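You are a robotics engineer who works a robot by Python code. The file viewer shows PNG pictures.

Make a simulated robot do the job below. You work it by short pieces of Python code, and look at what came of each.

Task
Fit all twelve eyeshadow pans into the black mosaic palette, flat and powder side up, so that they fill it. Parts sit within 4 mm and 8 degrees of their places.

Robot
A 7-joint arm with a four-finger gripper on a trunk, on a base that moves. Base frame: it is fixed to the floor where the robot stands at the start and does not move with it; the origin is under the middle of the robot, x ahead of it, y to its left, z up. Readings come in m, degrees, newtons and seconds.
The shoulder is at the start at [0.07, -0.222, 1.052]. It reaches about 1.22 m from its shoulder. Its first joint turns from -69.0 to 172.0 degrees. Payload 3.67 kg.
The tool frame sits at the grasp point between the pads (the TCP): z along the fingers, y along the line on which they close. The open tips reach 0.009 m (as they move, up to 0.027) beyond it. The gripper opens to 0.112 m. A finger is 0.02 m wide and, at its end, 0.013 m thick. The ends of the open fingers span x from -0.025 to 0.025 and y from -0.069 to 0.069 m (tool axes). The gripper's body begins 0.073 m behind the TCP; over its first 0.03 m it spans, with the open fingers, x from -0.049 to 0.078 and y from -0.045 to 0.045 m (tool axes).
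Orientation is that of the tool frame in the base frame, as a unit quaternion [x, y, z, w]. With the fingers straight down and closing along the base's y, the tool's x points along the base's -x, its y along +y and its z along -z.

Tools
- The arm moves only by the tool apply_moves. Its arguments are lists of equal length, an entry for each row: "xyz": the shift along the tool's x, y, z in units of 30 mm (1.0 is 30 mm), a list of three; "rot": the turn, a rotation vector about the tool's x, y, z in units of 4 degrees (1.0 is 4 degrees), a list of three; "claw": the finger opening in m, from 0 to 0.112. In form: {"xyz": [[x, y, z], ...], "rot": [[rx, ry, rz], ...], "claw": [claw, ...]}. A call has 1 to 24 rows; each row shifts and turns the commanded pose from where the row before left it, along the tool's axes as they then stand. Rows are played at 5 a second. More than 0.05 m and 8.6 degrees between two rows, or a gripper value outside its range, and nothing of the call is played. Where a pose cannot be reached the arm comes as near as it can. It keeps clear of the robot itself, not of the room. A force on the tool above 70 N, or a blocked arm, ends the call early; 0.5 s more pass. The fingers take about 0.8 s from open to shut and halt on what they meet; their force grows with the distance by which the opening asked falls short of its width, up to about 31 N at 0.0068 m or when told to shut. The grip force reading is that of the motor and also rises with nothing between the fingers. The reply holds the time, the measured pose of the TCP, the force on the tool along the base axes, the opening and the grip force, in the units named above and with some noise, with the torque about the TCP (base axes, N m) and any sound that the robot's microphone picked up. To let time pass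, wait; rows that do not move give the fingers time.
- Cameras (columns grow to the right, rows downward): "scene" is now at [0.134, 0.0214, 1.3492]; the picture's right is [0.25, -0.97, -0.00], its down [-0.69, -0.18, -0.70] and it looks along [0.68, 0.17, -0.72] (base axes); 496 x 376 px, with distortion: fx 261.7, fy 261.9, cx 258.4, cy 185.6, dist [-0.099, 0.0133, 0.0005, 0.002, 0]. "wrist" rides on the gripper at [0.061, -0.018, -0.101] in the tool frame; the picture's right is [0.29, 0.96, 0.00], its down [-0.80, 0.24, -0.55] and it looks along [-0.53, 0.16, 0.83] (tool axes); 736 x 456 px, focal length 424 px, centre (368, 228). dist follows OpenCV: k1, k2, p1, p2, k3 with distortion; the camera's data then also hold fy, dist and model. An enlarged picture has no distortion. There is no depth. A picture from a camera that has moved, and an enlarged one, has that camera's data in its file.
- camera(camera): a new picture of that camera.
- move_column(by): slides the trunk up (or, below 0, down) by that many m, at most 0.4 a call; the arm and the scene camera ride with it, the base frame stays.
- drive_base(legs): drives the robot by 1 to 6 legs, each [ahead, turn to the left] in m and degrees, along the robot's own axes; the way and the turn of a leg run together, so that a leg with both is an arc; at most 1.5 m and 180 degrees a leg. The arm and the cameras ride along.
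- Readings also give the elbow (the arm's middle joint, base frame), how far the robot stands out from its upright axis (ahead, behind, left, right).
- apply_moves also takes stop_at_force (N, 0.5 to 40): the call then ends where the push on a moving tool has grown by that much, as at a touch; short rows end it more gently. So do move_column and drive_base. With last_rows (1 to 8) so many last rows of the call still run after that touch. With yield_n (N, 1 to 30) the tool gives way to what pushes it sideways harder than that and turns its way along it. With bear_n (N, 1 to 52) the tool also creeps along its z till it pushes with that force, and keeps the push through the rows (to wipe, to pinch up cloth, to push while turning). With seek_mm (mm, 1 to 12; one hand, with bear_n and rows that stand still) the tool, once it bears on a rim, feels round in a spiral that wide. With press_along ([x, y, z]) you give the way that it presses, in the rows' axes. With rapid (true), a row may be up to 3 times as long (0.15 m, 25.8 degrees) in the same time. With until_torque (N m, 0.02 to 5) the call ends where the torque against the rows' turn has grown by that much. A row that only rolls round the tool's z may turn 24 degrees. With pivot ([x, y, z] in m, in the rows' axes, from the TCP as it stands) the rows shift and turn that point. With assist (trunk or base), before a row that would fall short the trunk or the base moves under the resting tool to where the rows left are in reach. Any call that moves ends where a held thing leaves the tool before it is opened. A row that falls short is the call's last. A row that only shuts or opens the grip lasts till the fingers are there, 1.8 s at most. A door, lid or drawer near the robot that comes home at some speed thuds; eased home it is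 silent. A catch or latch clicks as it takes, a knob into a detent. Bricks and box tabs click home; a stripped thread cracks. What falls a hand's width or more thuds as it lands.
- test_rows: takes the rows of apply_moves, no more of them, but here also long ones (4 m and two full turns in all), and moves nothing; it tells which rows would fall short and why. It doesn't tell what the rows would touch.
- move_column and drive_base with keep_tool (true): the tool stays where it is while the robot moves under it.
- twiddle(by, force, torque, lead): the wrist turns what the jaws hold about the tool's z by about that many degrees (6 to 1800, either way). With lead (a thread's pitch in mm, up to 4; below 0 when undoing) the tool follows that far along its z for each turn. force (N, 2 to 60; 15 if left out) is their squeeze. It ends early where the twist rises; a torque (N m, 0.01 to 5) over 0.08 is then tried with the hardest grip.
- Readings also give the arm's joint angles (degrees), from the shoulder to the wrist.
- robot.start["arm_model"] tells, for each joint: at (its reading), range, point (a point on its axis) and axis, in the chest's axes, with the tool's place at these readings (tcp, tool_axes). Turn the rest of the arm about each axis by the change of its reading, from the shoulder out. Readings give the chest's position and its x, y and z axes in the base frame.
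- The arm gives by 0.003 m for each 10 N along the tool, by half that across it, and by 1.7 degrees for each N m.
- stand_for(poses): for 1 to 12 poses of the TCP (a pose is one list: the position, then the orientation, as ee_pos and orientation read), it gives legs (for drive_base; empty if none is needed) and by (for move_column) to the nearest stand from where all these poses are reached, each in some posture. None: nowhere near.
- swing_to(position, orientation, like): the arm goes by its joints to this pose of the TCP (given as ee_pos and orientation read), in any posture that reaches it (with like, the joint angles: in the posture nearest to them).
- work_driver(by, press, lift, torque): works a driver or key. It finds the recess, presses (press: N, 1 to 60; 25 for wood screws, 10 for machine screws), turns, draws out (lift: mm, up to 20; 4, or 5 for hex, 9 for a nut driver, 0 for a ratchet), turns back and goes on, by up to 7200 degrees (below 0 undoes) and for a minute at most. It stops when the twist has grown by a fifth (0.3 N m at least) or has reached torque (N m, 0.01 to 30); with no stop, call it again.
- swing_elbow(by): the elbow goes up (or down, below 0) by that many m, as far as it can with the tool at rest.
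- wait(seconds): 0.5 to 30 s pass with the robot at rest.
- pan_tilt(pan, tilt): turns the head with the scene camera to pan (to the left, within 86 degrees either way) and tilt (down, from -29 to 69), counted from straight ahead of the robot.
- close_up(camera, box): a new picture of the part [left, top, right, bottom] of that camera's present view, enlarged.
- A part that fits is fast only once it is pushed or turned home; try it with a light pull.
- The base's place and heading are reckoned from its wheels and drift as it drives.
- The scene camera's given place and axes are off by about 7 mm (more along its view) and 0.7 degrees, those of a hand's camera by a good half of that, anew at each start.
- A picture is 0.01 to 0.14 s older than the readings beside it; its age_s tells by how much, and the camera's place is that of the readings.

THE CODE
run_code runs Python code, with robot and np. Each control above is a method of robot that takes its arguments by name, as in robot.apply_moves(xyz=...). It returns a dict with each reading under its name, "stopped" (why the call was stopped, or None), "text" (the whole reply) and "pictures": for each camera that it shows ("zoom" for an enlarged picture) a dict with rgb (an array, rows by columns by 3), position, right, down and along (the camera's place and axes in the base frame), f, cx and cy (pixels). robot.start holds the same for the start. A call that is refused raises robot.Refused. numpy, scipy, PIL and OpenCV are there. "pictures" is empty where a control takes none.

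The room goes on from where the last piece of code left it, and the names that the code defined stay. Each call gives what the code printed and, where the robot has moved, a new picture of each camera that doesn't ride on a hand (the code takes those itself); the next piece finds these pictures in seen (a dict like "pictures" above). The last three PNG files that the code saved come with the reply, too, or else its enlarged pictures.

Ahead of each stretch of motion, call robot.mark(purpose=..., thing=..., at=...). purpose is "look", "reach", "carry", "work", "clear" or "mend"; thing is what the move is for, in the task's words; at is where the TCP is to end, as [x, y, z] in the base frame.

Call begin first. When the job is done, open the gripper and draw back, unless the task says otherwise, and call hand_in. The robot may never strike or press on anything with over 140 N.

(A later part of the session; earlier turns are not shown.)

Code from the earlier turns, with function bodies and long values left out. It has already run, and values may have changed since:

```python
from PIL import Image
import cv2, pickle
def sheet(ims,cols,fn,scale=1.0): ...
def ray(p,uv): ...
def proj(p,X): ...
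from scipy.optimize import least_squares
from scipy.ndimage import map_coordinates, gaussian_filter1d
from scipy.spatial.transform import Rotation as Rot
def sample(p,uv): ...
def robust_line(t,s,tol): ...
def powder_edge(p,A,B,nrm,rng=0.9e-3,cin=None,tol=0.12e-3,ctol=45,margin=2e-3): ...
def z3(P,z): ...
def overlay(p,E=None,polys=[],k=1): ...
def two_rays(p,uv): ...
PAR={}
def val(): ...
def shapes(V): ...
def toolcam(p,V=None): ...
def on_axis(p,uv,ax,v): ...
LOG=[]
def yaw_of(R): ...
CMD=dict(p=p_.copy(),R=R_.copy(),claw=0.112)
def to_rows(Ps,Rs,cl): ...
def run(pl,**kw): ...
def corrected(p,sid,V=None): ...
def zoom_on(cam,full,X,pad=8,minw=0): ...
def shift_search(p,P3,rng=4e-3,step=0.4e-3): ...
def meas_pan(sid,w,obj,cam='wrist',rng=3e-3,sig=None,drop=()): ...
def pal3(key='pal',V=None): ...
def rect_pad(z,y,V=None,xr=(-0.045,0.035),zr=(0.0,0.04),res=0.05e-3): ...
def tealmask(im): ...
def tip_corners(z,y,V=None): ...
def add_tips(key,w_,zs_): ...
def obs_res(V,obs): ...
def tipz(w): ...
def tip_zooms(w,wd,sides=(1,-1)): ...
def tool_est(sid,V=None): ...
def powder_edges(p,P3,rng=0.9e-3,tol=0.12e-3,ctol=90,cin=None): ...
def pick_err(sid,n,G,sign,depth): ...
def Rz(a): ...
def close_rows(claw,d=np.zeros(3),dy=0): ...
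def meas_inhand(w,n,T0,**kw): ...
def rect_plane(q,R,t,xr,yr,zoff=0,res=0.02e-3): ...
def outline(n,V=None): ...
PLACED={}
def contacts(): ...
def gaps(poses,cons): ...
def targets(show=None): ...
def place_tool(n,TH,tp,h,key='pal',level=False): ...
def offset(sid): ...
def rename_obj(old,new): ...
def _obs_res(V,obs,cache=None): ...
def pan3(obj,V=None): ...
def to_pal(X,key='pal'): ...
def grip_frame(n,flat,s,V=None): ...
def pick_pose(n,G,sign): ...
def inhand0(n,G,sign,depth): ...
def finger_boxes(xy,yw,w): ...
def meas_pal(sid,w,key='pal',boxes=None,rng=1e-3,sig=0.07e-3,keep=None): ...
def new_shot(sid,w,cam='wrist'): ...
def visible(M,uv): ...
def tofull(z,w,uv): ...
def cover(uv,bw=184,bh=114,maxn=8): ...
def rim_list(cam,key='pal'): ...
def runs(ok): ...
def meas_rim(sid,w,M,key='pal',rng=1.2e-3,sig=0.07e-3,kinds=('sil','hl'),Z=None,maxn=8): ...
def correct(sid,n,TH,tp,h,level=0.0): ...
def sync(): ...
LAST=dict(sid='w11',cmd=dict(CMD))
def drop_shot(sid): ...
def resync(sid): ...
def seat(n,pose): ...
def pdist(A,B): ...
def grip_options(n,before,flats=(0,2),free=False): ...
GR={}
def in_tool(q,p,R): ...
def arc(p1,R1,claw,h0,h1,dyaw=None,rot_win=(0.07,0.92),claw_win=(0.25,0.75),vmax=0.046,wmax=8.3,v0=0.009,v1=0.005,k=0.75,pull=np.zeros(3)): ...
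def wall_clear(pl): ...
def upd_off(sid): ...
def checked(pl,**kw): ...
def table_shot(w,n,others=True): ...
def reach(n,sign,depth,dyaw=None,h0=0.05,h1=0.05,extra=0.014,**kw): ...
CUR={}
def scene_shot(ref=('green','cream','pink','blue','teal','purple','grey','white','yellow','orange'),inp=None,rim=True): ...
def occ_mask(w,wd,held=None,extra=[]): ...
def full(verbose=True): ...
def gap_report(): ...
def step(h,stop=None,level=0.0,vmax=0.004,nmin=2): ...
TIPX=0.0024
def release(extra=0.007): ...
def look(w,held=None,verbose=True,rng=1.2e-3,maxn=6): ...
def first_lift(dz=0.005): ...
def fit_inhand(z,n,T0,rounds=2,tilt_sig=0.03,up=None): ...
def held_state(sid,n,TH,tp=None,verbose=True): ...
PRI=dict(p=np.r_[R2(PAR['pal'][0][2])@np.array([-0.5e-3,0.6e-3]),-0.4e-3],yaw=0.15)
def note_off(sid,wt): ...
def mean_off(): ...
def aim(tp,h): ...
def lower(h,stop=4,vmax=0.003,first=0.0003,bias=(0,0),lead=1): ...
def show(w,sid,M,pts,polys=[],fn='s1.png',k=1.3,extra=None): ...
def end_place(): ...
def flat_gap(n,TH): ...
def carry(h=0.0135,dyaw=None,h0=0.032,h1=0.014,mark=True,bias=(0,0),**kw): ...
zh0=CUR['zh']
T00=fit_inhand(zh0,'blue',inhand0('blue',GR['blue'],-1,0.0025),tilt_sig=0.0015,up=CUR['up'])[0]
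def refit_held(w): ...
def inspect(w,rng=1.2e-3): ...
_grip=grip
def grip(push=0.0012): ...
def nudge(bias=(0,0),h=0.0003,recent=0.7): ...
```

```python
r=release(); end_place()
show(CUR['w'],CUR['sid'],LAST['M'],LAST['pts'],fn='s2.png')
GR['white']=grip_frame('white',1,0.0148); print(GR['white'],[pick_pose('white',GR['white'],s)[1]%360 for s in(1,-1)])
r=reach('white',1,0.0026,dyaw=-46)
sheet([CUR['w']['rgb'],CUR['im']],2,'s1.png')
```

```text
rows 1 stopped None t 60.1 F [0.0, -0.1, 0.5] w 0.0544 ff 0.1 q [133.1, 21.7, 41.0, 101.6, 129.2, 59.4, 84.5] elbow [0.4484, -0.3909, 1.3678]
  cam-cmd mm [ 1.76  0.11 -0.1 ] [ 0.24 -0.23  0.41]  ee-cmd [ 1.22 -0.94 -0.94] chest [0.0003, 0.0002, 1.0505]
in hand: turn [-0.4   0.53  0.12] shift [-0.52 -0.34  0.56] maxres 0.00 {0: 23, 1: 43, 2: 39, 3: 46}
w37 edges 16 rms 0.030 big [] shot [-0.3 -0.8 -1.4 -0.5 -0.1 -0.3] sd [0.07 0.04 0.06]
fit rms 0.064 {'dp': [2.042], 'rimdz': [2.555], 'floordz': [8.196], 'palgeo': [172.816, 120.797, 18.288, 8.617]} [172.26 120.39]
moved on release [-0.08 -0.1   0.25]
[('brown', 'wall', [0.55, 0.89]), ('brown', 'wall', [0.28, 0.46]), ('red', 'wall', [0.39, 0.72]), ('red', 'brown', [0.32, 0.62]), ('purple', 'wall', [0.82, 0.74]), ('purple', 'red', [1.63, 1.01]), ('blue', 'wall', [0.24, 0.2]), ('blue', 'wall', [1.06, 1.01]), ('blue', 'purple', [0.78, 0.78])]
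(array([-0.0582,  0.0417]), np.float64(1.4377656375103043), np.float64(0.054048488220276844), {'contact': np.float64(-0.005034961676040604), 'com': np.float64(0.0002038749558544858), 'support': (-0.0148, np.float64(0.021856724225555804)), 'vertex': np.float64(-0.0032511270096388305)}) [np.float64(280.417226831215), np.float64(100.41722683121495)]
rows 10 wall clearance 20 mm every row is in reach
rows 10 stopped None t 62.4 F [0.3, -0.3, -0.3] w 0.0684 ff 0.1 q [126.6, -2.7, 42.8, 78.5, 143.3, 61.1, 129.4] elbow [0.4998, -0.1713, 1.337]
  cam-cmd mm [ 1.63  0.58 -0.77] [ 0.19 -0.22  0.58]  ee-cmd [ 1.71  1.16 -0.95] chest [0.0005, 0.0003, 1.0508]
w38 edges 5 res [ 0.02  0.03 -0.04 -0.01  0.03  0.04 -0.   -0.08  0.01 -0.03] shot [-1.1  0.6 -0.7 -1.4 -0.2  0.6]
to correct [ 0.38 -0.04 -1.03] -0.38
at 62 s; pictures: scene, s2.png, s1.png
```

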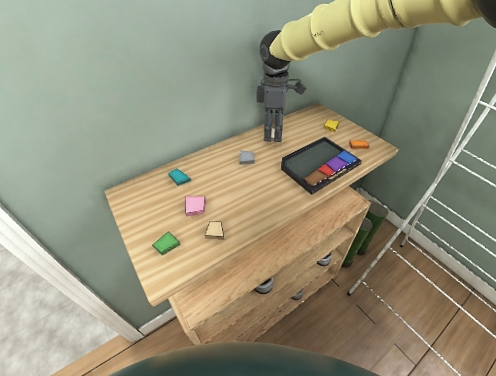

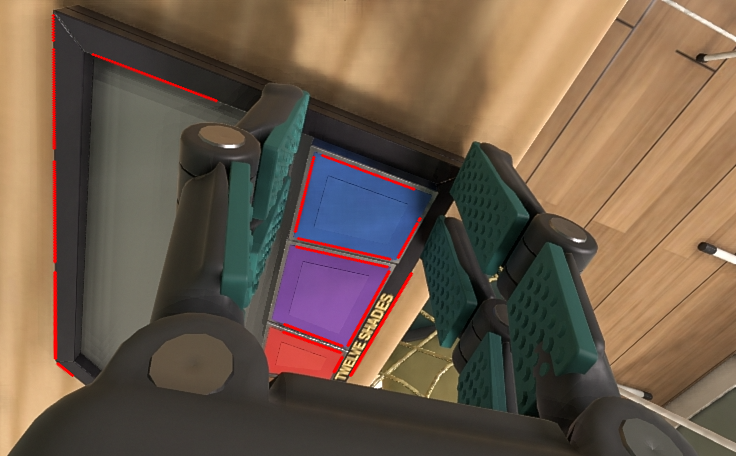

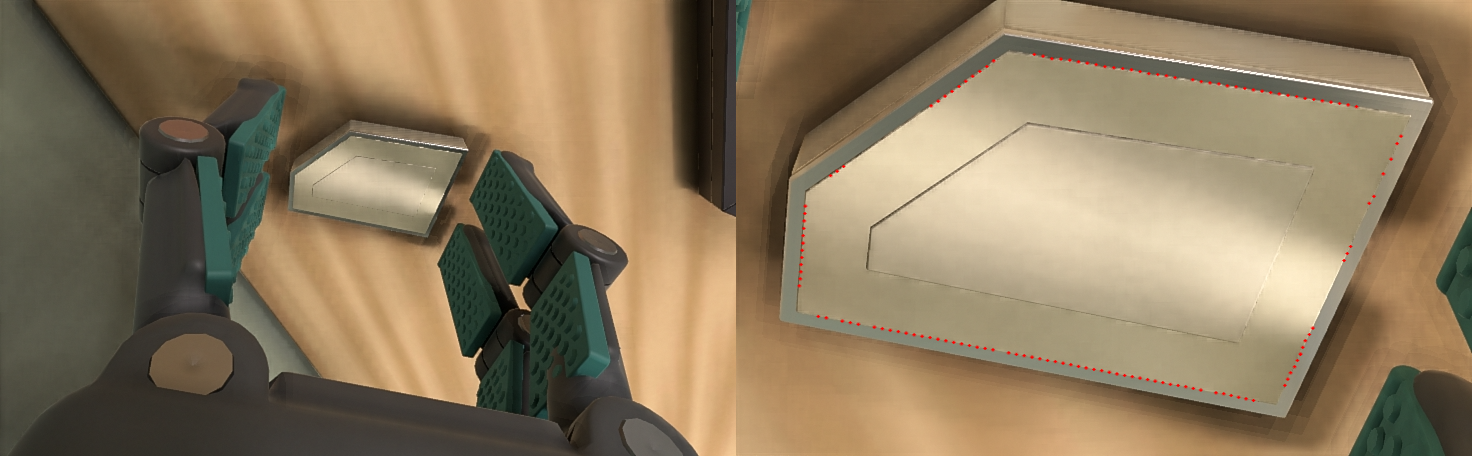

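```python
r=grip(); gim=CUR['im']
if CUR['flat']<0.3:
    sid=carry(h=0.008,dyaw=123,bias=(0.3,-0.3),h0=0.030,h1=0.014,rot_win=(0.1,0.94))
    show(CUR['w'],sid,LAST['M'],LAST['pts'],extra=CUR['im'])
else: Image.fromarray(gim).save('s1.png')
```

```text
rows 3 stopped None t 63.6 F [-0.9, -0.3, 1.1] w 0.0539 ff 30.6 q [126.5, -2.8, 42.7, 78.2, 143.4, 61.1, 129.7] elbow [0.5038, -0.1705, 1.3376]
  cam-cmd mm [-0.21 -0.21  1.74] [ 0.26 -0.21  0.41]  ee-cmd [ 0.65  1.68 -0.42] chest [0.0004, 0.0004, 1.0508]
in hand: turn [-0.18 -0.11 -0.57] shift [-0.44 -0.18  2.02] maxres 0.21 {0: 47, 1: 9, 2: 25, 3: 11, 4: 9}
flat edge ends (x,y) mm [[-14.97, 27.0], [21.68, 26.63]] angle 0.57
real depth 2.89 planned width 54.0
at 64 s; pictures: scene, s1.png
```

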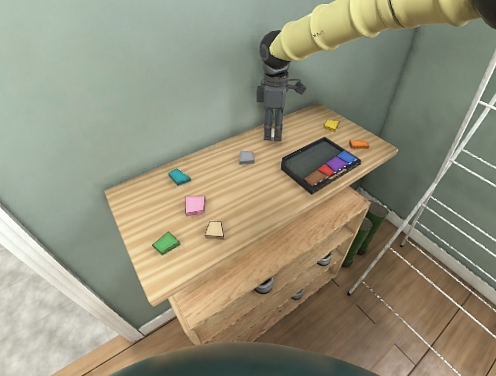

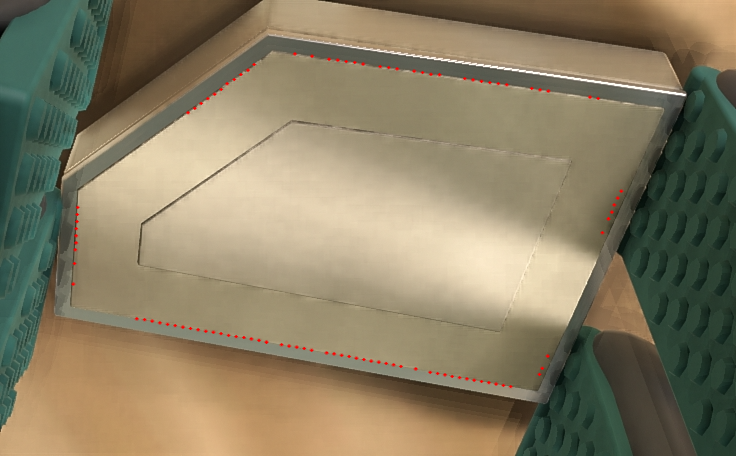

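```python
_powder_edge_old=powder_edge
def powder_edge(p,A,B,nrm,rng=0.9e-3,cin=None,tol=0.12e-3,ctol=45,margin=2e-3):
    L=np.linalg.norm(B-A); e=(B-A)/L; ds=0.04e-3
    ts=np.arange(margin,L-margin,0.8e-3); ss=np.arange(-rng-0.9e-3,rng+0.9e-3,ds)
    if len(ts)<5: return None
    X=A+ts[:,None,None,None]*e+ss[None,:,None,None]*nrm+np.linspace(-0.32e-3,0.32e-3,5)[None,None,:,None]*e
    C=sample(p,proj(p,X.reshape(-1,3)).reshape(*X.shape[:3],2)).mean(2)
    ok=~np.isnan(C).any((1,2))
    if cin is not None:
        ci=np.nan_to_num(C[:,8:16].mean(1))+5; ch=lambda c:c/c.sum(-1,keepdims=True)
        ok&=np.linalg.norm(ch(ci)-ch(cin+5),axis=1)<0.09
    if ok.sum()<5: return None
    ts=ts[ok]; C=C[ok]; m=(A+B)/2; pxmm=np.linalg.norm(np.diff(proj(p,np.array([m,m+nrm*1e-3])),axis=0)); sg=max(0.06e-3,0.6e-3/pxmm)/ds
    Cl=np.log(C+25); G=gaussian_filter1d(Cl,sg,axis=1,order=1,mode='nearest'); G=G-np.median(G[:,6:18],axis=1,keepdims=True)
    Mg=np.linalg.norm(G,axis=2)*sg*2.5; tc=(ts-L/2)/(L/2)
    offs=np.arange(-rng,rng+1e-9,ds); best=[]
    for sl in np.arange(-0.45e-3,0.451e-3,0.05e-3)*min(1,L/0.03):
        idx=np.clip(np.round((offs[None]+sl*tc[:,None]-ss[0])/ds).astype(int),0,len(ss)-1); v=np.take_along_axis(Mg,idx,1); best.append((np.sqrt(v).mean(0)**2,sl))
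    S=np.array([b[0] for b in best]); prof=S.max(0)
    pk=[k for k in range(1,len(prof)-1) if prof[k]>=prof[k-1] and prof[k]>prof[k+1] and prof[k]>max(0.05,0.3*prof.max()) and prof[k]>=prof[max(0,k-3):k+4].max()]
    if not pk: return None
    k=pk[0]; sl=best[S[:,k].argmax()][1]; T=[];Sx=[]
    for t,c,g in zip(ts,tc,Mg):
        j0=int(round((offs[k]+sl*c-ss[0])/ds)); j=j0-4+np.argmax(g[j0-4:j0+5])
        if abs(j-j0)==4 or g[j]<max(0.04,0.3*prof[k]): continue
        T.append(t);Sx.append(ss[j]+ds*0.5*(g[j-1]-g[j+1])/(g[j-1]-2*g[j]+g[j+1]))
    if len(T)<5: return None
    T=np.array(T);Sx=np.array(Sx); ok=robust_line(T,Sx,tol)
    if ok is None or ok.sum()<5: return None
    return proj(p,A+T[ok,None]*e+Sx[ok,None]*nrm)
# compare with the old finder on the blue pan, then refit white
fit_inhand(zh0,'blue',T00,tilt_sig=0.0015,up=T00[0][:,2])
TH,im,zh=meas_inhand(CUR['w'],'white',inhand0('white',GR['white'],1,0.0026),tilt_sig=0.0015,up=CUR['up']); flat_gap('white',TH)
print('real depth %.2f'%((tipz(0.0539)+TIPX-TH[1][2])*1000))
Image.fromarray(cv2.resize(im,None,fx=1.6,fy=1.6)).save('s1.png')
```

```text
in hand: turn [-0.02  0.02  0.07] shift [ 0.17  0.09 -0.15] maxres 0.02 {0: 35, 1: 50, 2: 40, 3: 46}
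in hand: turn [-0.22  0.17 -0.45] shift [ 0.31 -0.1   0.6 ] maxres 0.06 {0: 57, 1: 31, 2: 40, 3: 24, 4: 10}
flat edge ends (x,y) mm [[-14.28, 27.04], [22.37, 26.75]] angle 0.45
real depth 4.31
at 64 s; pictures: s1.png
```

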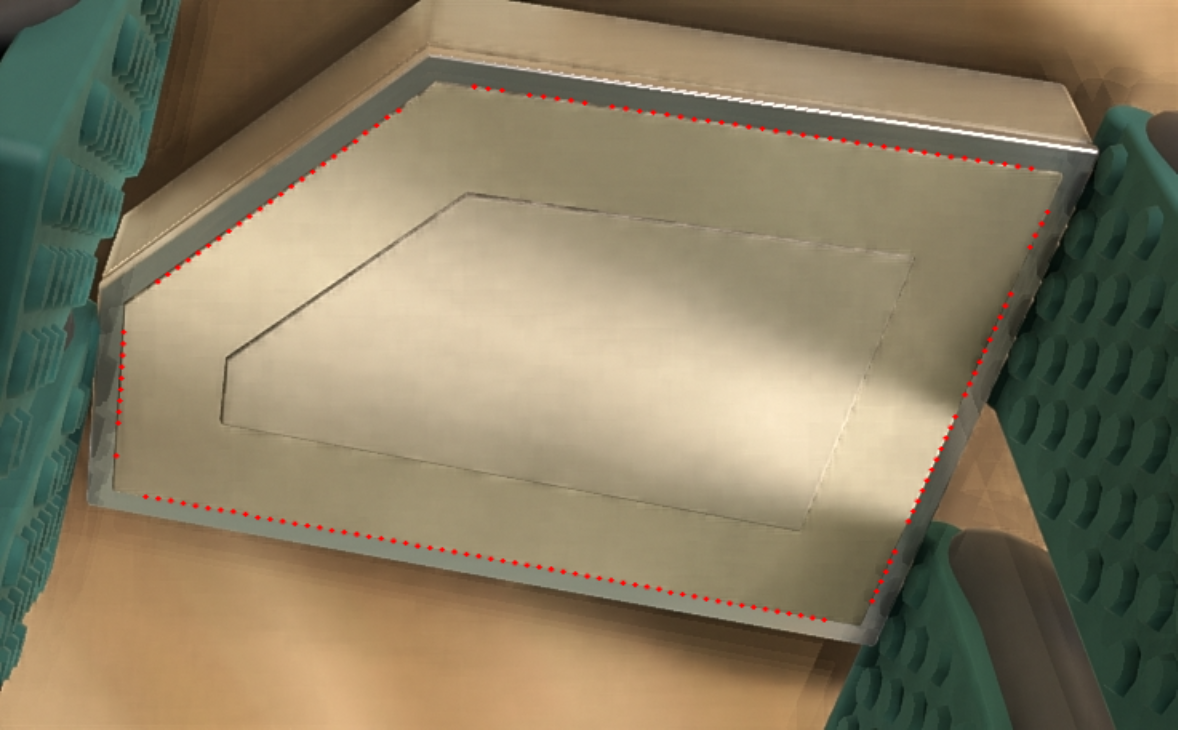

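```python
q=toolcam(zh); S=z3(shapes(val())['white'],0); E=powder_edges(q,S@TH[0].T+TH[1],rng=0.5e-3,tol=0.08e-3)
X=on_axis(q,E[1],2,TH[1][2]); print('edge 1 slope deg',np.degrees(np.polyfit(X[:,0],X[:,1],1)[0]))
CUR.update(TH=TH,T0=TH)
TF=meas_inhand(CUR['w'],'white',TH)[0]
TG=targets(); pt,Rt=place_tool('white',TH,TG['white'],0.0)
robot.mark(purpose='carry',thing='white eyeshadow pan',at=pt.tolist())
r,w=run(([CMD['p']+[0,0,0.0025],CMD['p']+[0,0,0.005],CMD['p']+[0,0,0.005]],[CMD['R']]*3,[CMD['claw']]*3))
TH2,im,zh=meas_inhand(w,'white',TF); flat_gap('white',TH2)
Image.fromarray(im).save('s1.png')
```

```text
edge 1 slope deg -0.34414785245336577
in hand: turn [ 0.39 -0.3   0.3 ] shift [0.02 0.06 0.03] maxres 0.06 {0: 54, 1: 31, 2: 39, 3: 24, 4: 9}
rows 3 stopped None t 64.3 F [0.7, -0.4, -0.3] w 0.0539 ff 30.9 q [126.8, -2.7, 42.8, 78.3, 143.5, 61.4, 129.7] elbow [0.5013, -0.1683, 1.3394]
  cam-cmd mm [-0.36  0.32  0.63] [ 0.18 -0.27  0.47]  ee-cmd [-0.05  0.28  0.88] chest [0.0003, 0.0003, 1.0508]
in hand: turn [ 0.02 -0.02  0.01] shift [0. 0. 0.] maxres 0.06 {0: 51, 1: 32, 2: 39, 3: 24, 4: 9}
flat edge ends (x,y) mm [[-14.41, 27.02], [22.25, 26.93]] angle 0.14
at 64 s; pictures: scene, s1.png
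```

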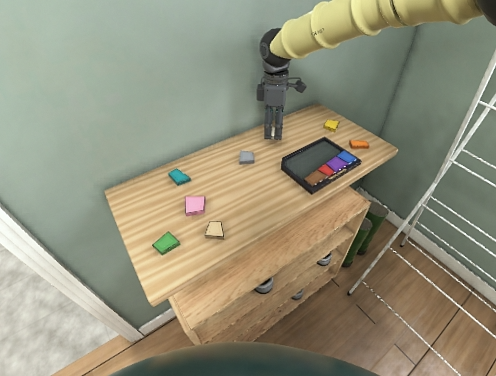

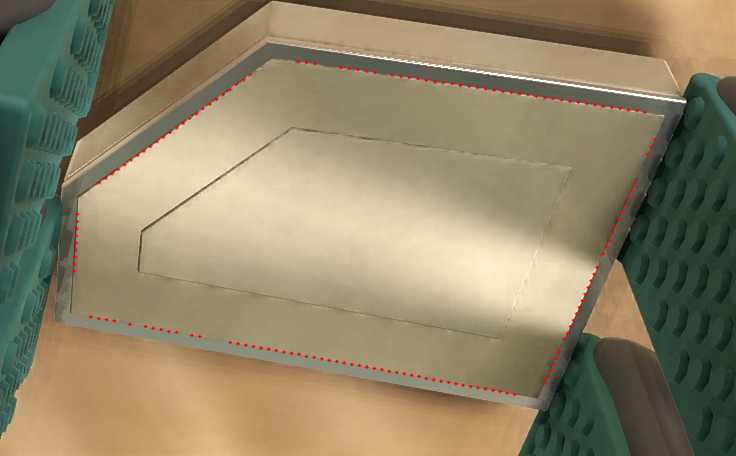

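```python
def refit_held(w):
    n=CUR['n']; T=CUR['T0']; TH,im,zh=meas_inhand(w,n,T,tilt_sig=0.003,up=CUR['up'])
    cam=toolcam(w)['position']; d=TH[1]-cam; dz=TH[1][2]-T[1][2]
    if abs(dz)<0.0008: TH=(TH[0],TH[1]-d/d[2]*dz*0.6)
    else: print('!! the pan may have slipped')
    return TH,im
CUR['TH']=CUR['T0']=meas_inhand(w,'white',TH2,tilt_sig=0.003,up=CUR['up'])[0]
sid=carry(h=0.0085,dyaw=123,bias=(0.3,-0.3),h0=0.026,h1=0.014,rot_win=(0.1,0.94),mark=False)
show(CUR['w'],sid,LAST['M'],LAST['pts'],extra=CUR['im'])
```

```text
in hand: turn [-0.34  0.24 -0.23] shift [-0.01 -0.04 -0.02] maxres 0.07 {0: 50, 1: 32, 2: 39, 3: 25, 4: 10}
planned gaps white [('orange', [0.9, 0.9]), ('pink', [0.9, 0.88]), ('wall', [0.54, 0.55]), ('wall', [0.52, 0.53]), ('wall', [0.79, 0.8]), ('cream', [0.72, 0.75])] min all 0.2
rows 18 wall clearance 23 mm every row is in reach
rows 18 stopped None t 68.5 F [-0.2, 0.1, -0.4] w 0.0539 ff 30.7 q [122.2, 18.1, 62.1, 102.6, 118.2, 68.9, 28.5] elbow [0.5067, -0.3567, 1.3067]
  cam-cmd mm [ 1.96  2.03 -1.55] [ 0.42 -0.04 -0.06]  ee-cmd [ 1.08 -0.14 -1.82] chest [0.0004, 0.0003, 1.0507]
in hand: turn [0.13 0.27 0.02] shift [ 0.02 -0.1  -0.26] maxres 0.08 {0: 56, 1: 37, 2: 41, 3: 24, 4: 10}
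w39 edges 9 rms 0.086 big [] shot [ 0.   2.  -0.6 -0.8 -0.8  0.6] sd [0.12 0.05 0.12]
HELD h 8.85 tilt [-0.2  -0.65] tips over rim 9.78 over pans 4.13 off [-0.17  0.45 -0.32] gaps [('wall', [0.25, 0.05]), ('wall', [0.11, -0.01]), ('wall', [0.62, 0.54])]
at 69 s; pictures: scene, s1.png
```

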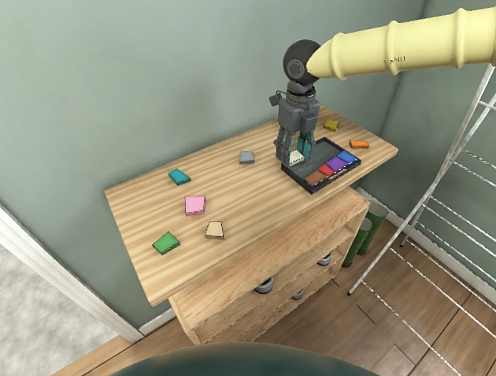

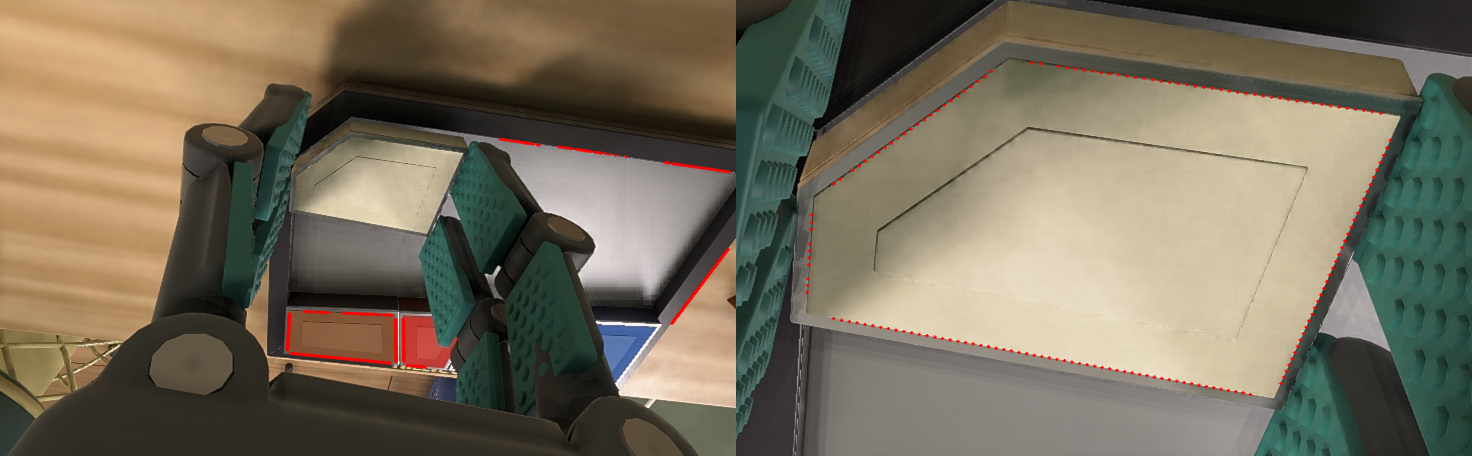

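```python
r=lower(0.0005,bias=(0.5,-0.6))
show(CUR['w'],CUR['sid'],LAST['M'],LAST['pts'])
```

```text
rows 4 stopped None t 69.8 F [-0.1, 0.8, -0.2] w 0.0539 ff 29.5 q [121.8, 18.2, 61.7, 102.9, 117.6, 68.3, 28.3] elbow [0.5095, -0.3535, 1.2995]
  cam-cmd mm [ 2.23  0.96 -1.73] [ 0.43 -0.07  0.35]  ee-cmd [ 1.82  0.3  -0.78] chest [0.0003, 0.0001, 1.0508]
in hand: turn [0.14 0.26 0.03] shift [ 0.02 -0.09 -0.25] maxres 0.08 {0: 56, 1: 37, 2: 41, 3: 20, 4: 12}
w40 edges 11 rms 0.100 big [('pal', ('in', 2, 'sil'), [-0.29, -0.28])] shot [-0.2  2.5 -2.8 -1.3 -0.4  0.7] sd [0.11 0.05 0.11]
HELD h 0.50 tilt [-0.18 -0.65] tips over rim 1.44 over pans -4.20 off [ 0.6  -1.04  0.15] gaps [('wall', [1.51, 1.62]), ('wall', [1.67, 1.75]), ('wall', [1.4, 1.44])]
at 70 s; pictures: scene, s1.png
```

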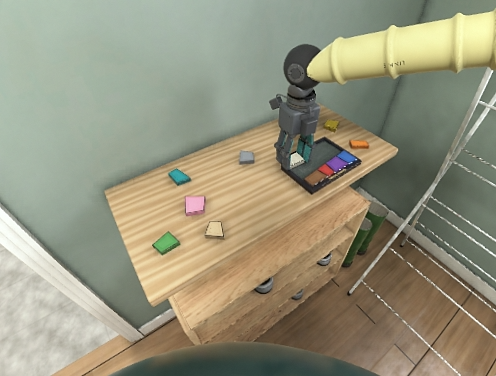

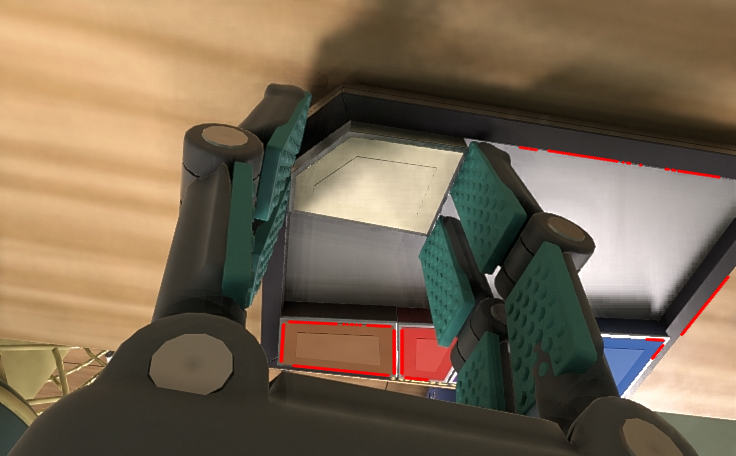

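```python
r=nudge(bias=(-0.1,0.05),h=0.0004)
z=robot.close_up(camera='wrist',box=[265,95,485,235])['pictures']['zoom']; zc=corrected(z,CUR['sid']); zc['rgb']=(255*(z['rgb']/255.)**0.6).astype(np.uint8); i_,o_,z_=pal3()
show(CUR['w'],CUR['sid'],LAST['M'],LAST['pts'],extra=overlay(zc,None,[z3(i_,z_)]))
```

```text
rows 2 stopped None t 70.3 F [-0.6, 0.1, 0.2] w 0.0539 ff 30.2 q [121.7, 18.1, 61.8, 102.9, 117.6, 68.3, 28.3] elbow [0.5095, -0.3535, 1.2995]
  cam-cmd mm [ 2.17  0.34 -1.99] [ 0.42 -0.04  0.39]  ee-cmd [ 1.71 -0.14 -2.18] chest [0.0005, 0.0002, 1.0507]
in hand: turn [0.15 0.27 0.04] shift [ 0.02 -0.09 -0.25] maxres 0.08 {0: 56, 1: 37, 2: 42, 3: 21, 4: 11}
w41 edges 11 rms 0.041 big [] shot [-0.2  2.  -1.3 -1.3 -0.2  0.7] sd [0.11 0.04 0.11]
HELD h 0.09 tilt [-0.18 -0.64] tips over rim 1.04 over pans -4.60 off [ 0.16 -0.39  0.14] gaps [('wall', [0.86, 0.97]), ('wall', [0.89, 0.96]), ('wall', [0.95, 0.99])]
at 70 s; pictures: scene, s1.png
```

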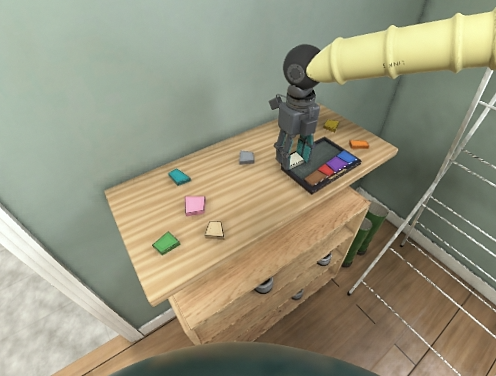

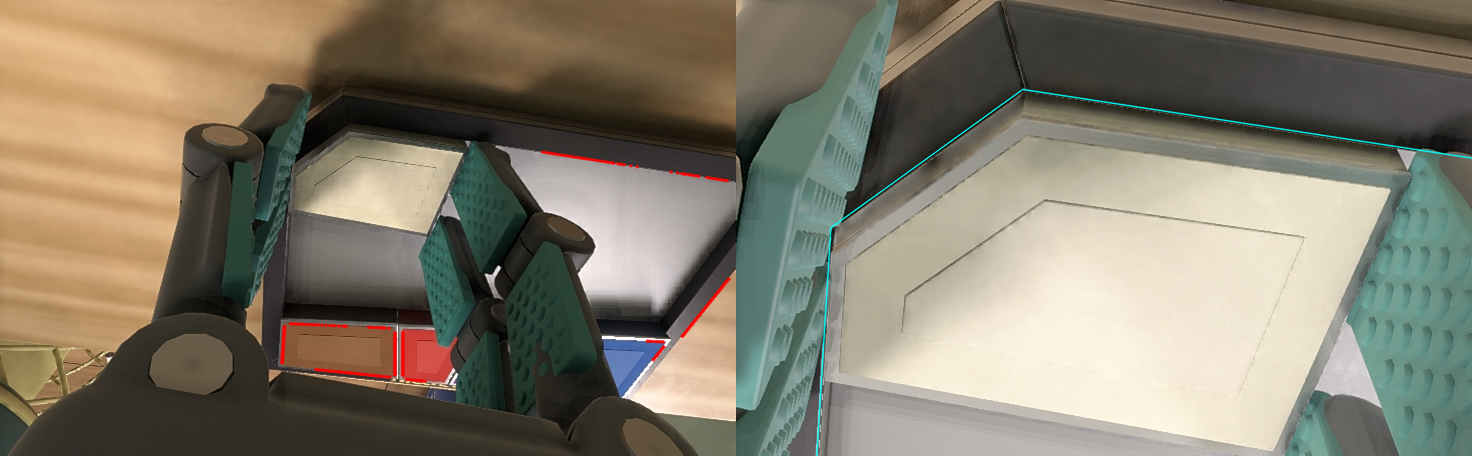

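```python
def release(extra=0.007,bias=None,recent=0.6):
    n=CUR['n']; sid=CUR['sid']; pose,h,_,_=held_state(sid,n,CUR['TH'],CUR['tp'],False); wd=LOG[-1]['r']['gripper_width']; p,R=tool_est(sid)
    Ps,Rs,cl=[CMD['p']],[CMD['R']],[wd+extra]
    if bias is not None:
        tp=CUR['tp']+np.r_[np.array(bias)*1e-3,0]; hh=max(h,0.0003); pa,Ra=aim(tp,hh); pb,Rb=correct(sid,n,CUR['TH'],tp,hh); p1=pa*(1-recent)+pb*recent; p1[2]=pb[2]; pose=tp
        R1=Rz(recent*((yaw_of(Rb)-yaw_of(Ra)+180)%360-180))@Ra; Ps,Rs,cl=[p1]*3,[R1]*3,[CMD['claw'],CMD['claw'],wd+extra]
    else: robot.mark(purpose='clear',thing=n+' eyeshadow pan',at=(CMD['p']+[0,0,0.02]).tolist())
    r,w=run((Ps,Rs,cl))
    T0=(CUR['TH'][0],CUR['TH'][1]+R.T@[0,0,-h]); TH2,im,zh=meas_inhand(w,n,T0,tilt_sig=0.05)
    seat(n,pose); sid=look(w,None,rng=1.5e-3); CUR.update(sid=sid,w=w,im=im); upd_off(sid); full()
    print('off target',((PLACED[n]-CUR['tp'])*[1000,1000,57.3]).round(2)); gap_report(n); return r
def gap_report(n=None):
    cons=[c for c in contacts() if c[0] in PLACED and (c[2]=='wall' or c[2] in PLACED) and (n is None or n in(c[0],c[2]))]
    print([(c[0],c[2],v.round(2).tolist()) for c,v in zip(cons,gaps(PLACED,cons)*1000)])
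r=release(bias=(-0.25,0.2)); end_place()
show(CUR['w'],CUR['sid'],LAST['M'],LAST['pts'],fn='s2.png')
print(GR['cream'])
if abs(LOG[-1]['r']['contact_force'][2])<2.5:
    r=reach('cream',-1,0.0028,dyaw=56)
    sheet([CUR['w']['rgb'],CUR['im']],2,'s1.png')
```

```text
rows 3 stopped None t 71.8 F [-0.1, -1.3, 0.3] w 0.0607 ff 0.0 q [121.8, 18.0, 61.8, 102.8, 117.7, 68.5, 28.4] elbow [0.5075, -0.3516, 1.3044]
  cam-cmd mm [ 0.03  1.06 -0.98] [ 0.29 -0.02  0.48]  ee-cmd [ 1.09 -0.   -1.48] chest [0.0004, 0.0002, 1.0507]
in hand: turn [ 0.46 -0.42  0.28] shift [0.28 0.61 0.94] maxres 0.07 {0: 57, 1: 37, 2: 42, 3: 21, 4: 11}
w42 edges 14 rms 0.060 big [] shot [ 0.8  1.7 -1.2  0.2 -0.8  0.4] sd [0.11 0.05 0.1 ]
fit rms 0.065 {'dp': [2.035], 'rimdz': [2.572], 'floordz': [8.164], 'palgeo': [172.821, 120.804, 18.285, 8.612]} [172.26 120.38]
off target [-0.15 -0.05  0.13]
[('white', 'wall', [0.53, 0.63]), ('white', 'wall', [0.5, 0.56]), ('white', 'wall', [0.64, 0.68])]
(array([-0.0065,  0.0409]), np.float64(-0.05764021948854682), np.float64(0.037544236028778384), {'contact': np.float64(-0.0050365261303770455), 'com': np.float64(-0.006624470287075098), 'support': (np.float64(-0.024999999999999998), np.float64(0.016232518562567824)), 'vertex': np.float64(0.0031944022791960316)})
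rows 11 wall clearance 132 mm every row is in reach
rows 11 stopped None t 74.4 F [1.1, 0.5, 0.8] w 0.0512 ff 0.1 q [122.0, 7.4, 75.2, 122.4, 113.1, 65.5, 6.4] elbow [0.5159, -0.2534, 1.3202]
  cam-cmd mm [ 2.09 -0.95 -1.07] [ 0.52 -0.08  0.03]  ee-cmd [ 2.86 -1.49 -1.  ] chest [0.0003, 0.0003, 1.0508]
w43 edges 4 res [ 0.06  0.01 -0.06 -0.07  0.11  0.06 -0.07 -0.06] shot [-1.9  0.3  0.3 -0.1  0.3  1.2]
to correct [-1.39  0.83 -1.36] 0.06
at 74 s; pictures: scene, s2.png, s1.png
```

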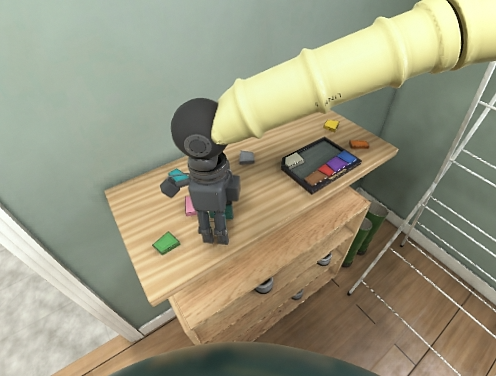

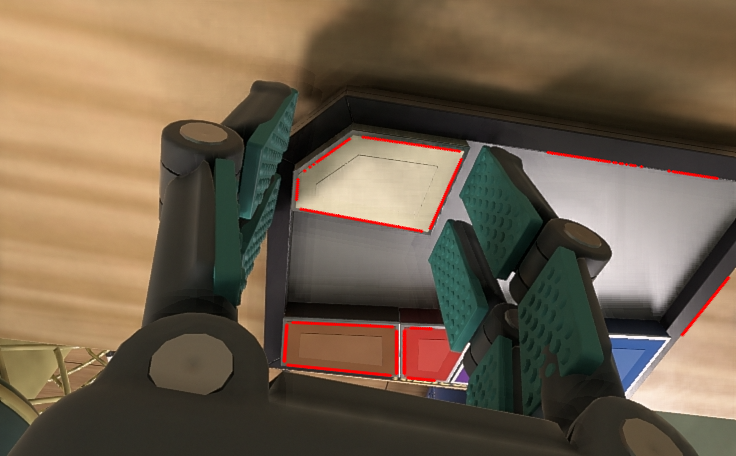

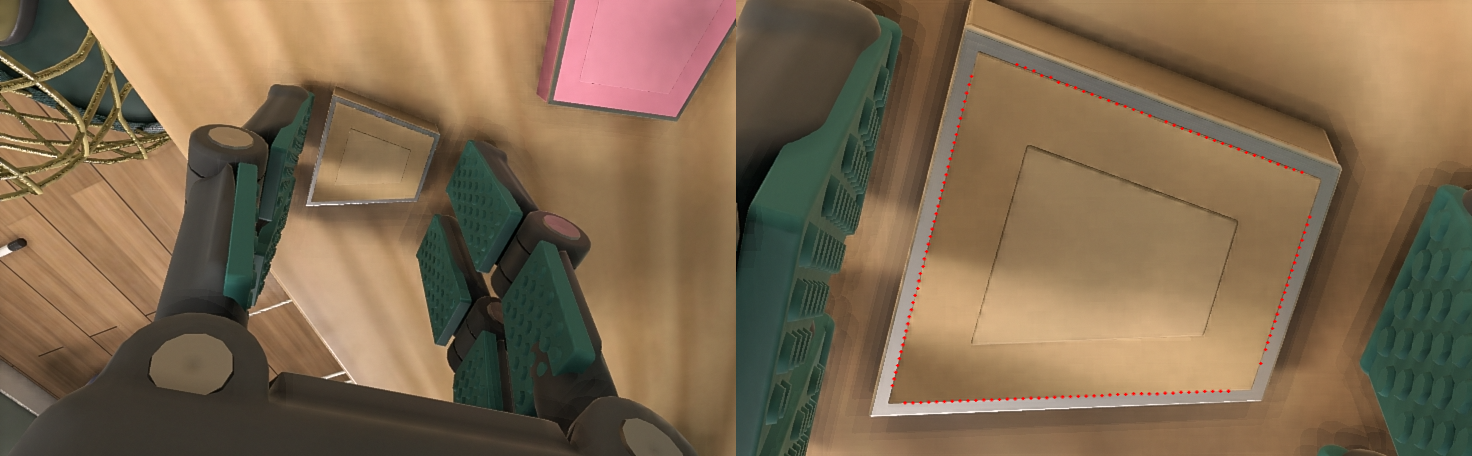

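```python
full(); GR['cream']=grip_frame('cream',0,0.027); print(GR['cream'][2:])
c,a,wd,I=GR['cream']; print('finger gap to white',min(pdist(b,outline('white')) for b in finger_boxes(c,np.degrees(a),wd))*1000)
r=grip(); gim=CUR['im']
if CUR['flat']<0.3:
    sid=carry(dyaw=38,bias=(0.4,-0.3))
    show(CUR['w'],sid,LAST['M'],LAST['pts'],extra=CUR['im'])
else: Image.fromarray(gim).save('s1.png')
```

```text
fit rms 0.065 {'dp': [2.041], 'rimdz': [2.609], 'floordz': [8.201], 'palgeo': [172.833, 120.811, 18.288, 8.612]} [172.3  120.43]
(np.float64(0.037743315976142264), {'contact': np.float64(-0.00505366461688431), 'com': np.float64(-0.008561854833689464), 'support': (-0.027, np.float64(0.014336081161221963)), 'vertex': np.float64(0.001260382533913082)})
finger gap to white 1.160478512474784
rows 3 stopped None t 75.5 F [-0.9, 0.4, 0.5] w 0.0379 ff 30.4 q [122.0, 7.3, 75.2, 122.4, 113.1, 65.8, 5.9] elbow [0.5148, -0.2487, 1.3181]
  cam-cmd mm [0.57 0.23 0.51] [ 0.16 -0.08  0.41]  ee-cmd [ 1.78 -1.7   0.23] chest [0.0003, 0.0004, 1.0508]
in hand: turn [0.09 0.19 0.23] shift [0.51 2.   1.36] maxres 0.20 {1: 41, 2: 12, 3: 38}
flat edge ends (x,y) mm [[27.58, -16.8], [-13.75, -16.97]] angle 0.23
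real depth 3.80 planned width 37.7
planned gaps cream [('pink', [0.95, 0.9]), ('grey', [0.9, 0.8]), ('wall', [0.44, 0.49]), ('white', [0.77, 0.75]), ('yellow', [0.77, 0.7])] min all 0.23
rows 14 wall clearance 167 mm every row is in reach
rows 14 stopped None t 78.8 F [-1.6, 0.2, 0.2] w 0.0379 ff 30.2 q [112.2, 24.2, 73.5, 98.9, 109.1, 80.2, -68.0] elbow [0.5247, -0.405, 1.2264]
  cam-cmd mm [ 0.83 -0.53  0.04] [ 0.32  0.11 -0.  ]  ee-cmd [ 1.92 -1.99 -0.8 ] chest [0.0003, 0.0003, 1.0508]
in hand: turn [ 0.09 -1.06 -0.27] shift [-0.26 -1.22  0.55] maxres 0.15 {0: 33, 1: 40, 2: 24, 3: 38}
w44 edges 20 rms 0.057 big [] shot [ 0.6 -2.7  2.  -0.5  0.7 -0.3] sd [0.04 0.04 0.05]
HELD h 14.14 tilt [-0.57  0.35] tips over rim 15.88 over pans 10.29 off [ 0.13 -2.04  0.19] gaps [('wall', [2.44, 2.57]), ('white', [1.16, 1.22])]
at 79 s; pictures: scene, s1.png
```

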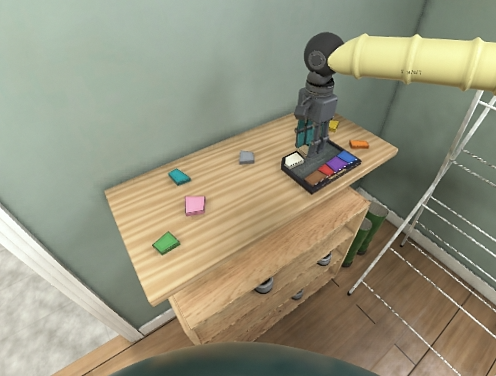

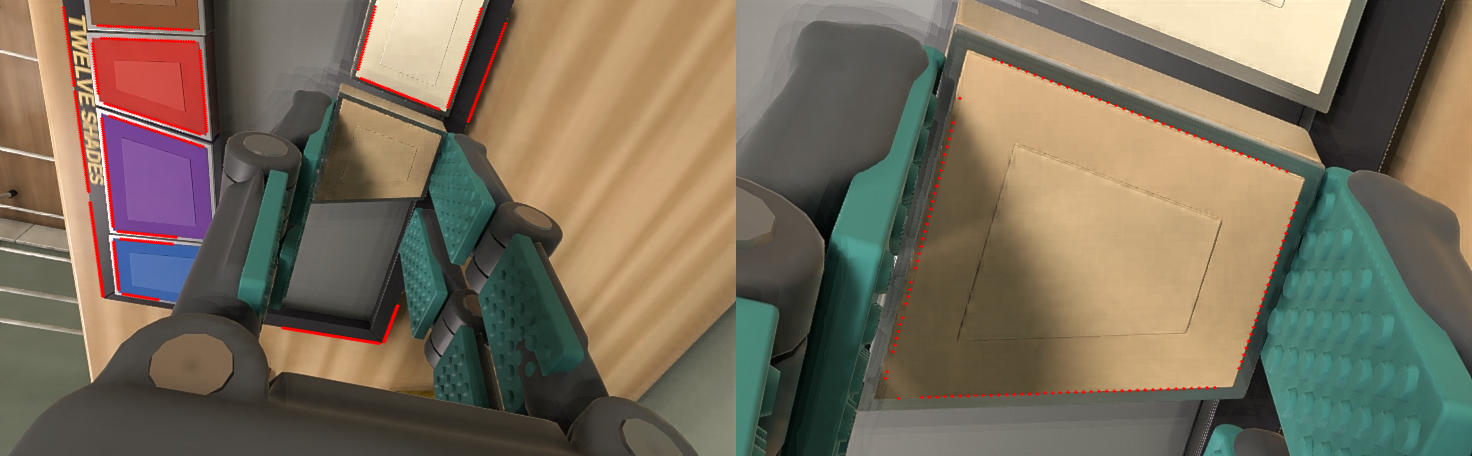

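```python
import inspect as _insp
def fit_inhand(z,n,T0,rounds=3,tilt_sig=0.03,up=None):
    q=toolcam(z); S=z3(shapes(val())[n],0); R,t=T0; up=T0[0][:,2] if up is None else up
    for it in range(rounds):
        P3=S@R.T+t
        E={k:v for k,v in powder_edges(q,P3,rng=[1.2e-3,0.7e-3,0.4e-3][it],tol=0.08e-3).items() if len(v)>=9}
        Rc=np.stack([q['right'],q['down'],q['along']],1); rays={k:two_rays(q,v)@Rc.T for k,v in E.items()}
        def res(x):
            Rx=Rot.from_rotvec(x[:3]).as_matrix()@R; o=Rx.T@(q['position']-t-x[3:]); out=[]
            for k,d in rays.items():
                d=d@Rx; X=o[:2]-d[:,:2]*(o[2]/d[:,2])[:,None]; A,B=S[k,:2],S[(k+1)%len(S),:2]; e=(B-A)/np.linalg.norm(B-A); out+=list((X-A)@[e[1],-e[0]]/0.04e-3)
            out=np.array(out); out=out/np.sqrt(np.sqrt(1+(out/3)**2))
            return np.r_[out,(Rx[:2,2]-up[:2])/(tilt_sig if it else min(tilt_sig,0.002)),x[2]/0.02,(t[:2]+x[3:5]-T0[1][:2])/0.001,(t[2]+x[5]-T0[1][2])/(0.0007 if len(rays)>=len(S) and it else 0.0002)]
        s=least_squares(res,np.zeros(6),x_scale=[.01]*3+[.001]*3); R=Rot.from_rotvec(s.x[:3]).as_matrix()@R; t=t+s.x[3:]
    dv=Rot.from_matrix(R@T0[0].T).as_rotvec(degrees=True); CUR['fitres']=np.abs(s.fun[:-6]).max()*0.04 if len(rays)>=4 else 9
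    print('in hand: turn',dv.round(2),'shift',((t-T0[1])*1000).round(2),'maxres %.2f'%CUR['fitres'],{k:len(v) for k,v in E.items()})
    return (R,t),overlay(q,E)
Ti=inhand0('cream',GR['cream'],-1,0.0028)
T1,im1=fit_inhand(CUR['zh'],'cream',Ti,tilt_sig=0.003,up=CUR['up']); flat_gap('cream',T1)
CUR['T0']=T1; CUR['TH'],im2=refit_held(CUR['w']); flat_gap('cream',CUR['TH'])
held_state(CUR['sid'],'cream',CUR['TH'],CUR['tp'])
sheet([im1,im2],2,'s1.png')
```

```text
in hand: turn [ 0.06 -0.06  0.07] shift [0.86 0.18 0.1 ] maxres 0.02 {0: 39, 1: 41, 2: 24, 3: 38}
flat edge ends (x,y) mm [[27.89, -18.67], [-13.45, -18.72]] angle 0.07
in hand: turn [ 0.14 -0.47 -0.25] shift [-0.61  0.88  1.91] maxres 0.21 {0: 29, 1: 38, 2: 24, 3: 38}
!! the pan may have slipped
flat edge ends (x,y) mm [[27.2, -17.86], [-14.14, -17.73]] angle 0.18
HELD h 13.71 tilt [-0.31  0.14] tips over rim 15.88 over pans 10.29 off [ 0.28 -1.71  0.34] gaps [('wall', [2.08, 2.28]), ('white', [1.22, 1.37])]
at 79 s; pictures: s1.png
```

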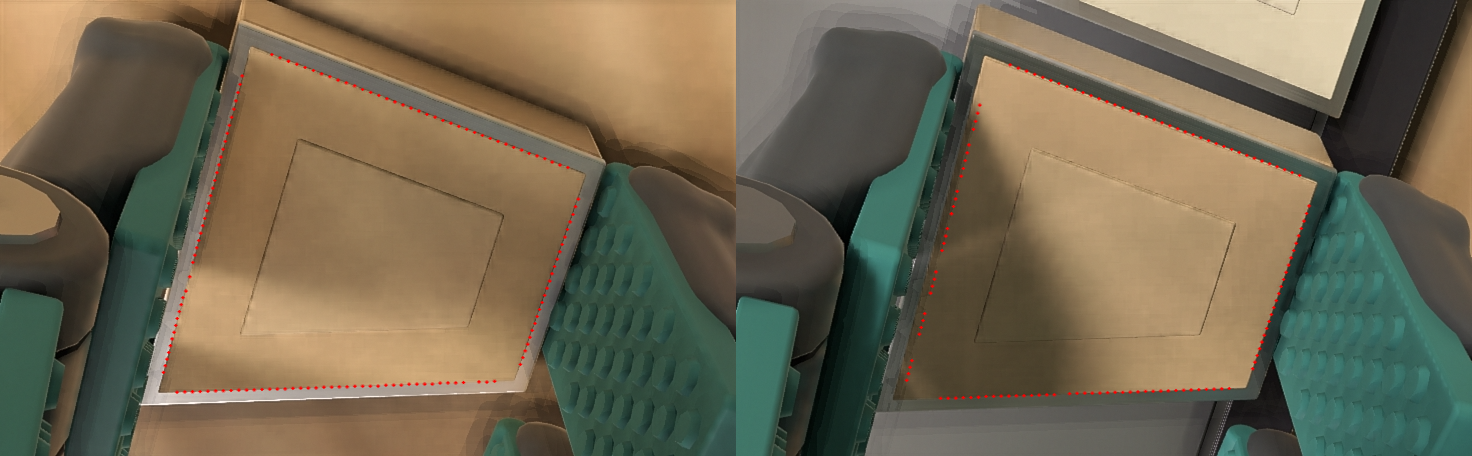

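```python
def refit_held(w):
    n=CUR['n']; R,t=CUR['T0']; S=z3(shapes(val())[n],0); P3=S@R.T+t; z=zoom_on('wrist',toolcam(w),P3,pad=16); q=toolcam(z)
    E={k:v for k,v in powder_edges(q,P3,rng=0.3e-3,tol=0.08e-3).items() if len(v)>=9}; o=R.T@(q['position']-t); rs={}
    for k,uv in E.items():
        d=ray(q,uv)@R; X=o[:2]-d[:,:2]*(o[2]/d[:,2])[:,None]; A,B=S[k,:2],S[(k+1)%len(S),:2]; e=(B-A)/np.linalg.norm(B-A); rs[k]=round(float(np.mean((X-A)@[e[1],-e[0]])*1000),2)
    good=sum(abs(v)<0.15 for v in rs.values()); print('grip check',rs,'' if good>=3 else '!! CHECK THE GRIP'); CUR['gripok']=good>=3
    return CUR['T0'],overlay(q,E,[P3])
def grip(push=0.0012):
    n=CUR['n']; G=GR[n]; d,dy=pick_err(CUR['sid'],n,G,CUR['sign'],CUR['depth'])
    a=PAR[n][0][2]+G[1]; d=d+push*np.array([-np.sin(a),np.cos(a),0])
    p1=CMD['p']+d; R1=Rz(dy)@CMD['R']
    r,w=run(([p1]*3,[R1]*3,[CMD['claw'],G[2]-0.007,G[2]-0.007])); CUR['up']=LOG[-1]['R'][2].copy()
    TH,im,zh=meas_inhand(w,n,inhand0(n,G,CUR['sign'],CUR['depth']),tilt_sig=0.003,up=CUR['up']); CUR.update(TH=TH,T0=TH,im=im,w=w,zh=zh); flat_gap(n,TH)
    print('real depth %.2f'%((tipz(r['gripper_width'])+TIPX-TH[1][2])*1000),'planned width %.1f'%(G[2]*1000),'pad plane %.2f'%(r['gripper_width']*500-0.2)); return r
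CUR['TH'],im=refit_held(CUR['w']); held_state(CUR['sid'],'cream',CUR['TH'],CUR['tp'])
r=lower(0.0062,bias=(0.4,-0.3))
show(CUR['w'],CUR['sid'],LAST['M'],LAST['pts'],extra=CUR['im'])
```

```text
grip check {0: -0.03, 1: -0.04, 2: -0.04, 3: 0.13} 
HELD h 15.62 tilt [-0.05 -0.28] tips over rim 15.88 over pans 10.29 off [-0.36 -2.56  0.08] gaps [('wall', [2.98, 3.07]), ('white', [0.77, 0.76])]
rows 4 stopped None t 79.9 F [-1.2, -0.1, 0.1] w 0.0379 ff 30.2 q [111.7, 24.0, 73.1, 98.8, 108.6, 79.6, -67.9] elbow [0.5267, -0.4028, 1.2255]
  cam-cmd mm [ 0.53 -0.13 -1.93] [ 0.35 -0.07  0.21]  ee-cmd [ 1.77 -1.53 -1.24] chest [0.0005, 0.0001, 1.0507]
grip check {0: -0.02, 1: -0.03, 2: -0.04, 3: 0.13} 
w45 edges 21 rms 0.056 big [] shot [ 0.4  0.   0.3 -0.   0.1  0.8] sd [0.03 0.03 0.05]
HELD h 5.76 tilt [-0.07 -0.29] tips over rim 6.02 over pans 0.42 off [ 0.53 -0.62  0.08] gaps [('wall', [1.04, 1.13]), ('white', [1.42, 1.39])]
at 80 s; pictures: scene, s1.png
```

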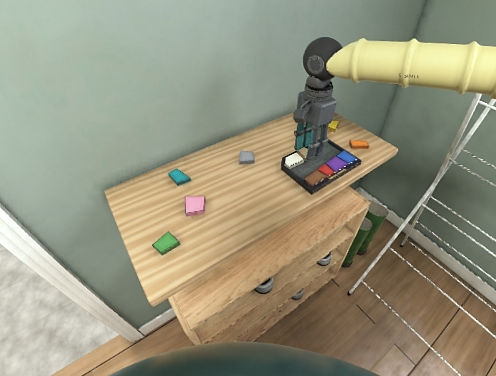

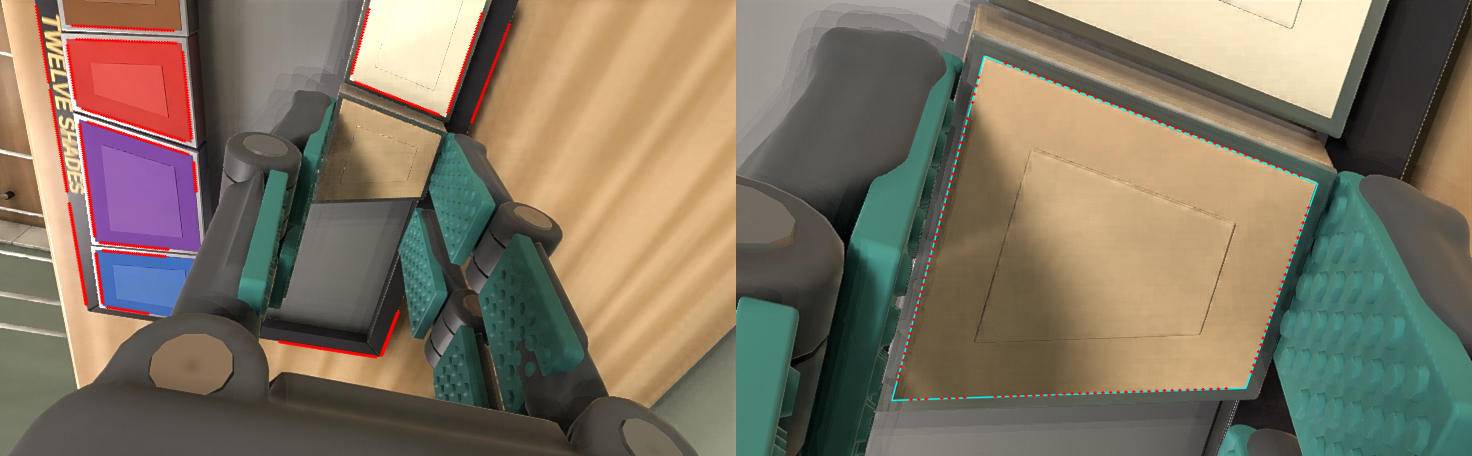

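```python
r=lower(0.0006,bias=(0,-0.1))
show(CUR['w'],CUR['sid'],LAST['M'],LAST['pts'])
```

```text
rows 3 stopped None t 81.0 F [0.3, -0.2, 0.4] w 0.0379 ff 30.6 q [111.4, 23.9, 72.9, 99.0, 108.3, 79.2, -67.8] elbow [0.5295, -0.3996, 1.2202]
  cam-cmd mm [ 0.75 -0.43 -0.5 ] [ 0.31 -0.04  0.31]  ee-cmd [ 0.91 -0.02 -2.2 ] chest [0.0004, 0.0002, 1.0507]
grip check {0: -0.02, 1: -0.04, 2: -0.01, 3: 0.12} 
w46 edges 20 rms 0.058 big [] shot [ 1.1 -0.2 -0.4 -0.6  0.6 -0.7] sd [0.03 0.04 0.05]
HELD h 0.30 tilt [-0.06 -0.29] tips over rim 0.56 over pans -5.04 off [-0.38 -0.34  0.09] gaps [('wall', [0.77, 0.86]), ('white', [0.48, 0.46])]
at 81 s; pictures: scene, s1.png
```

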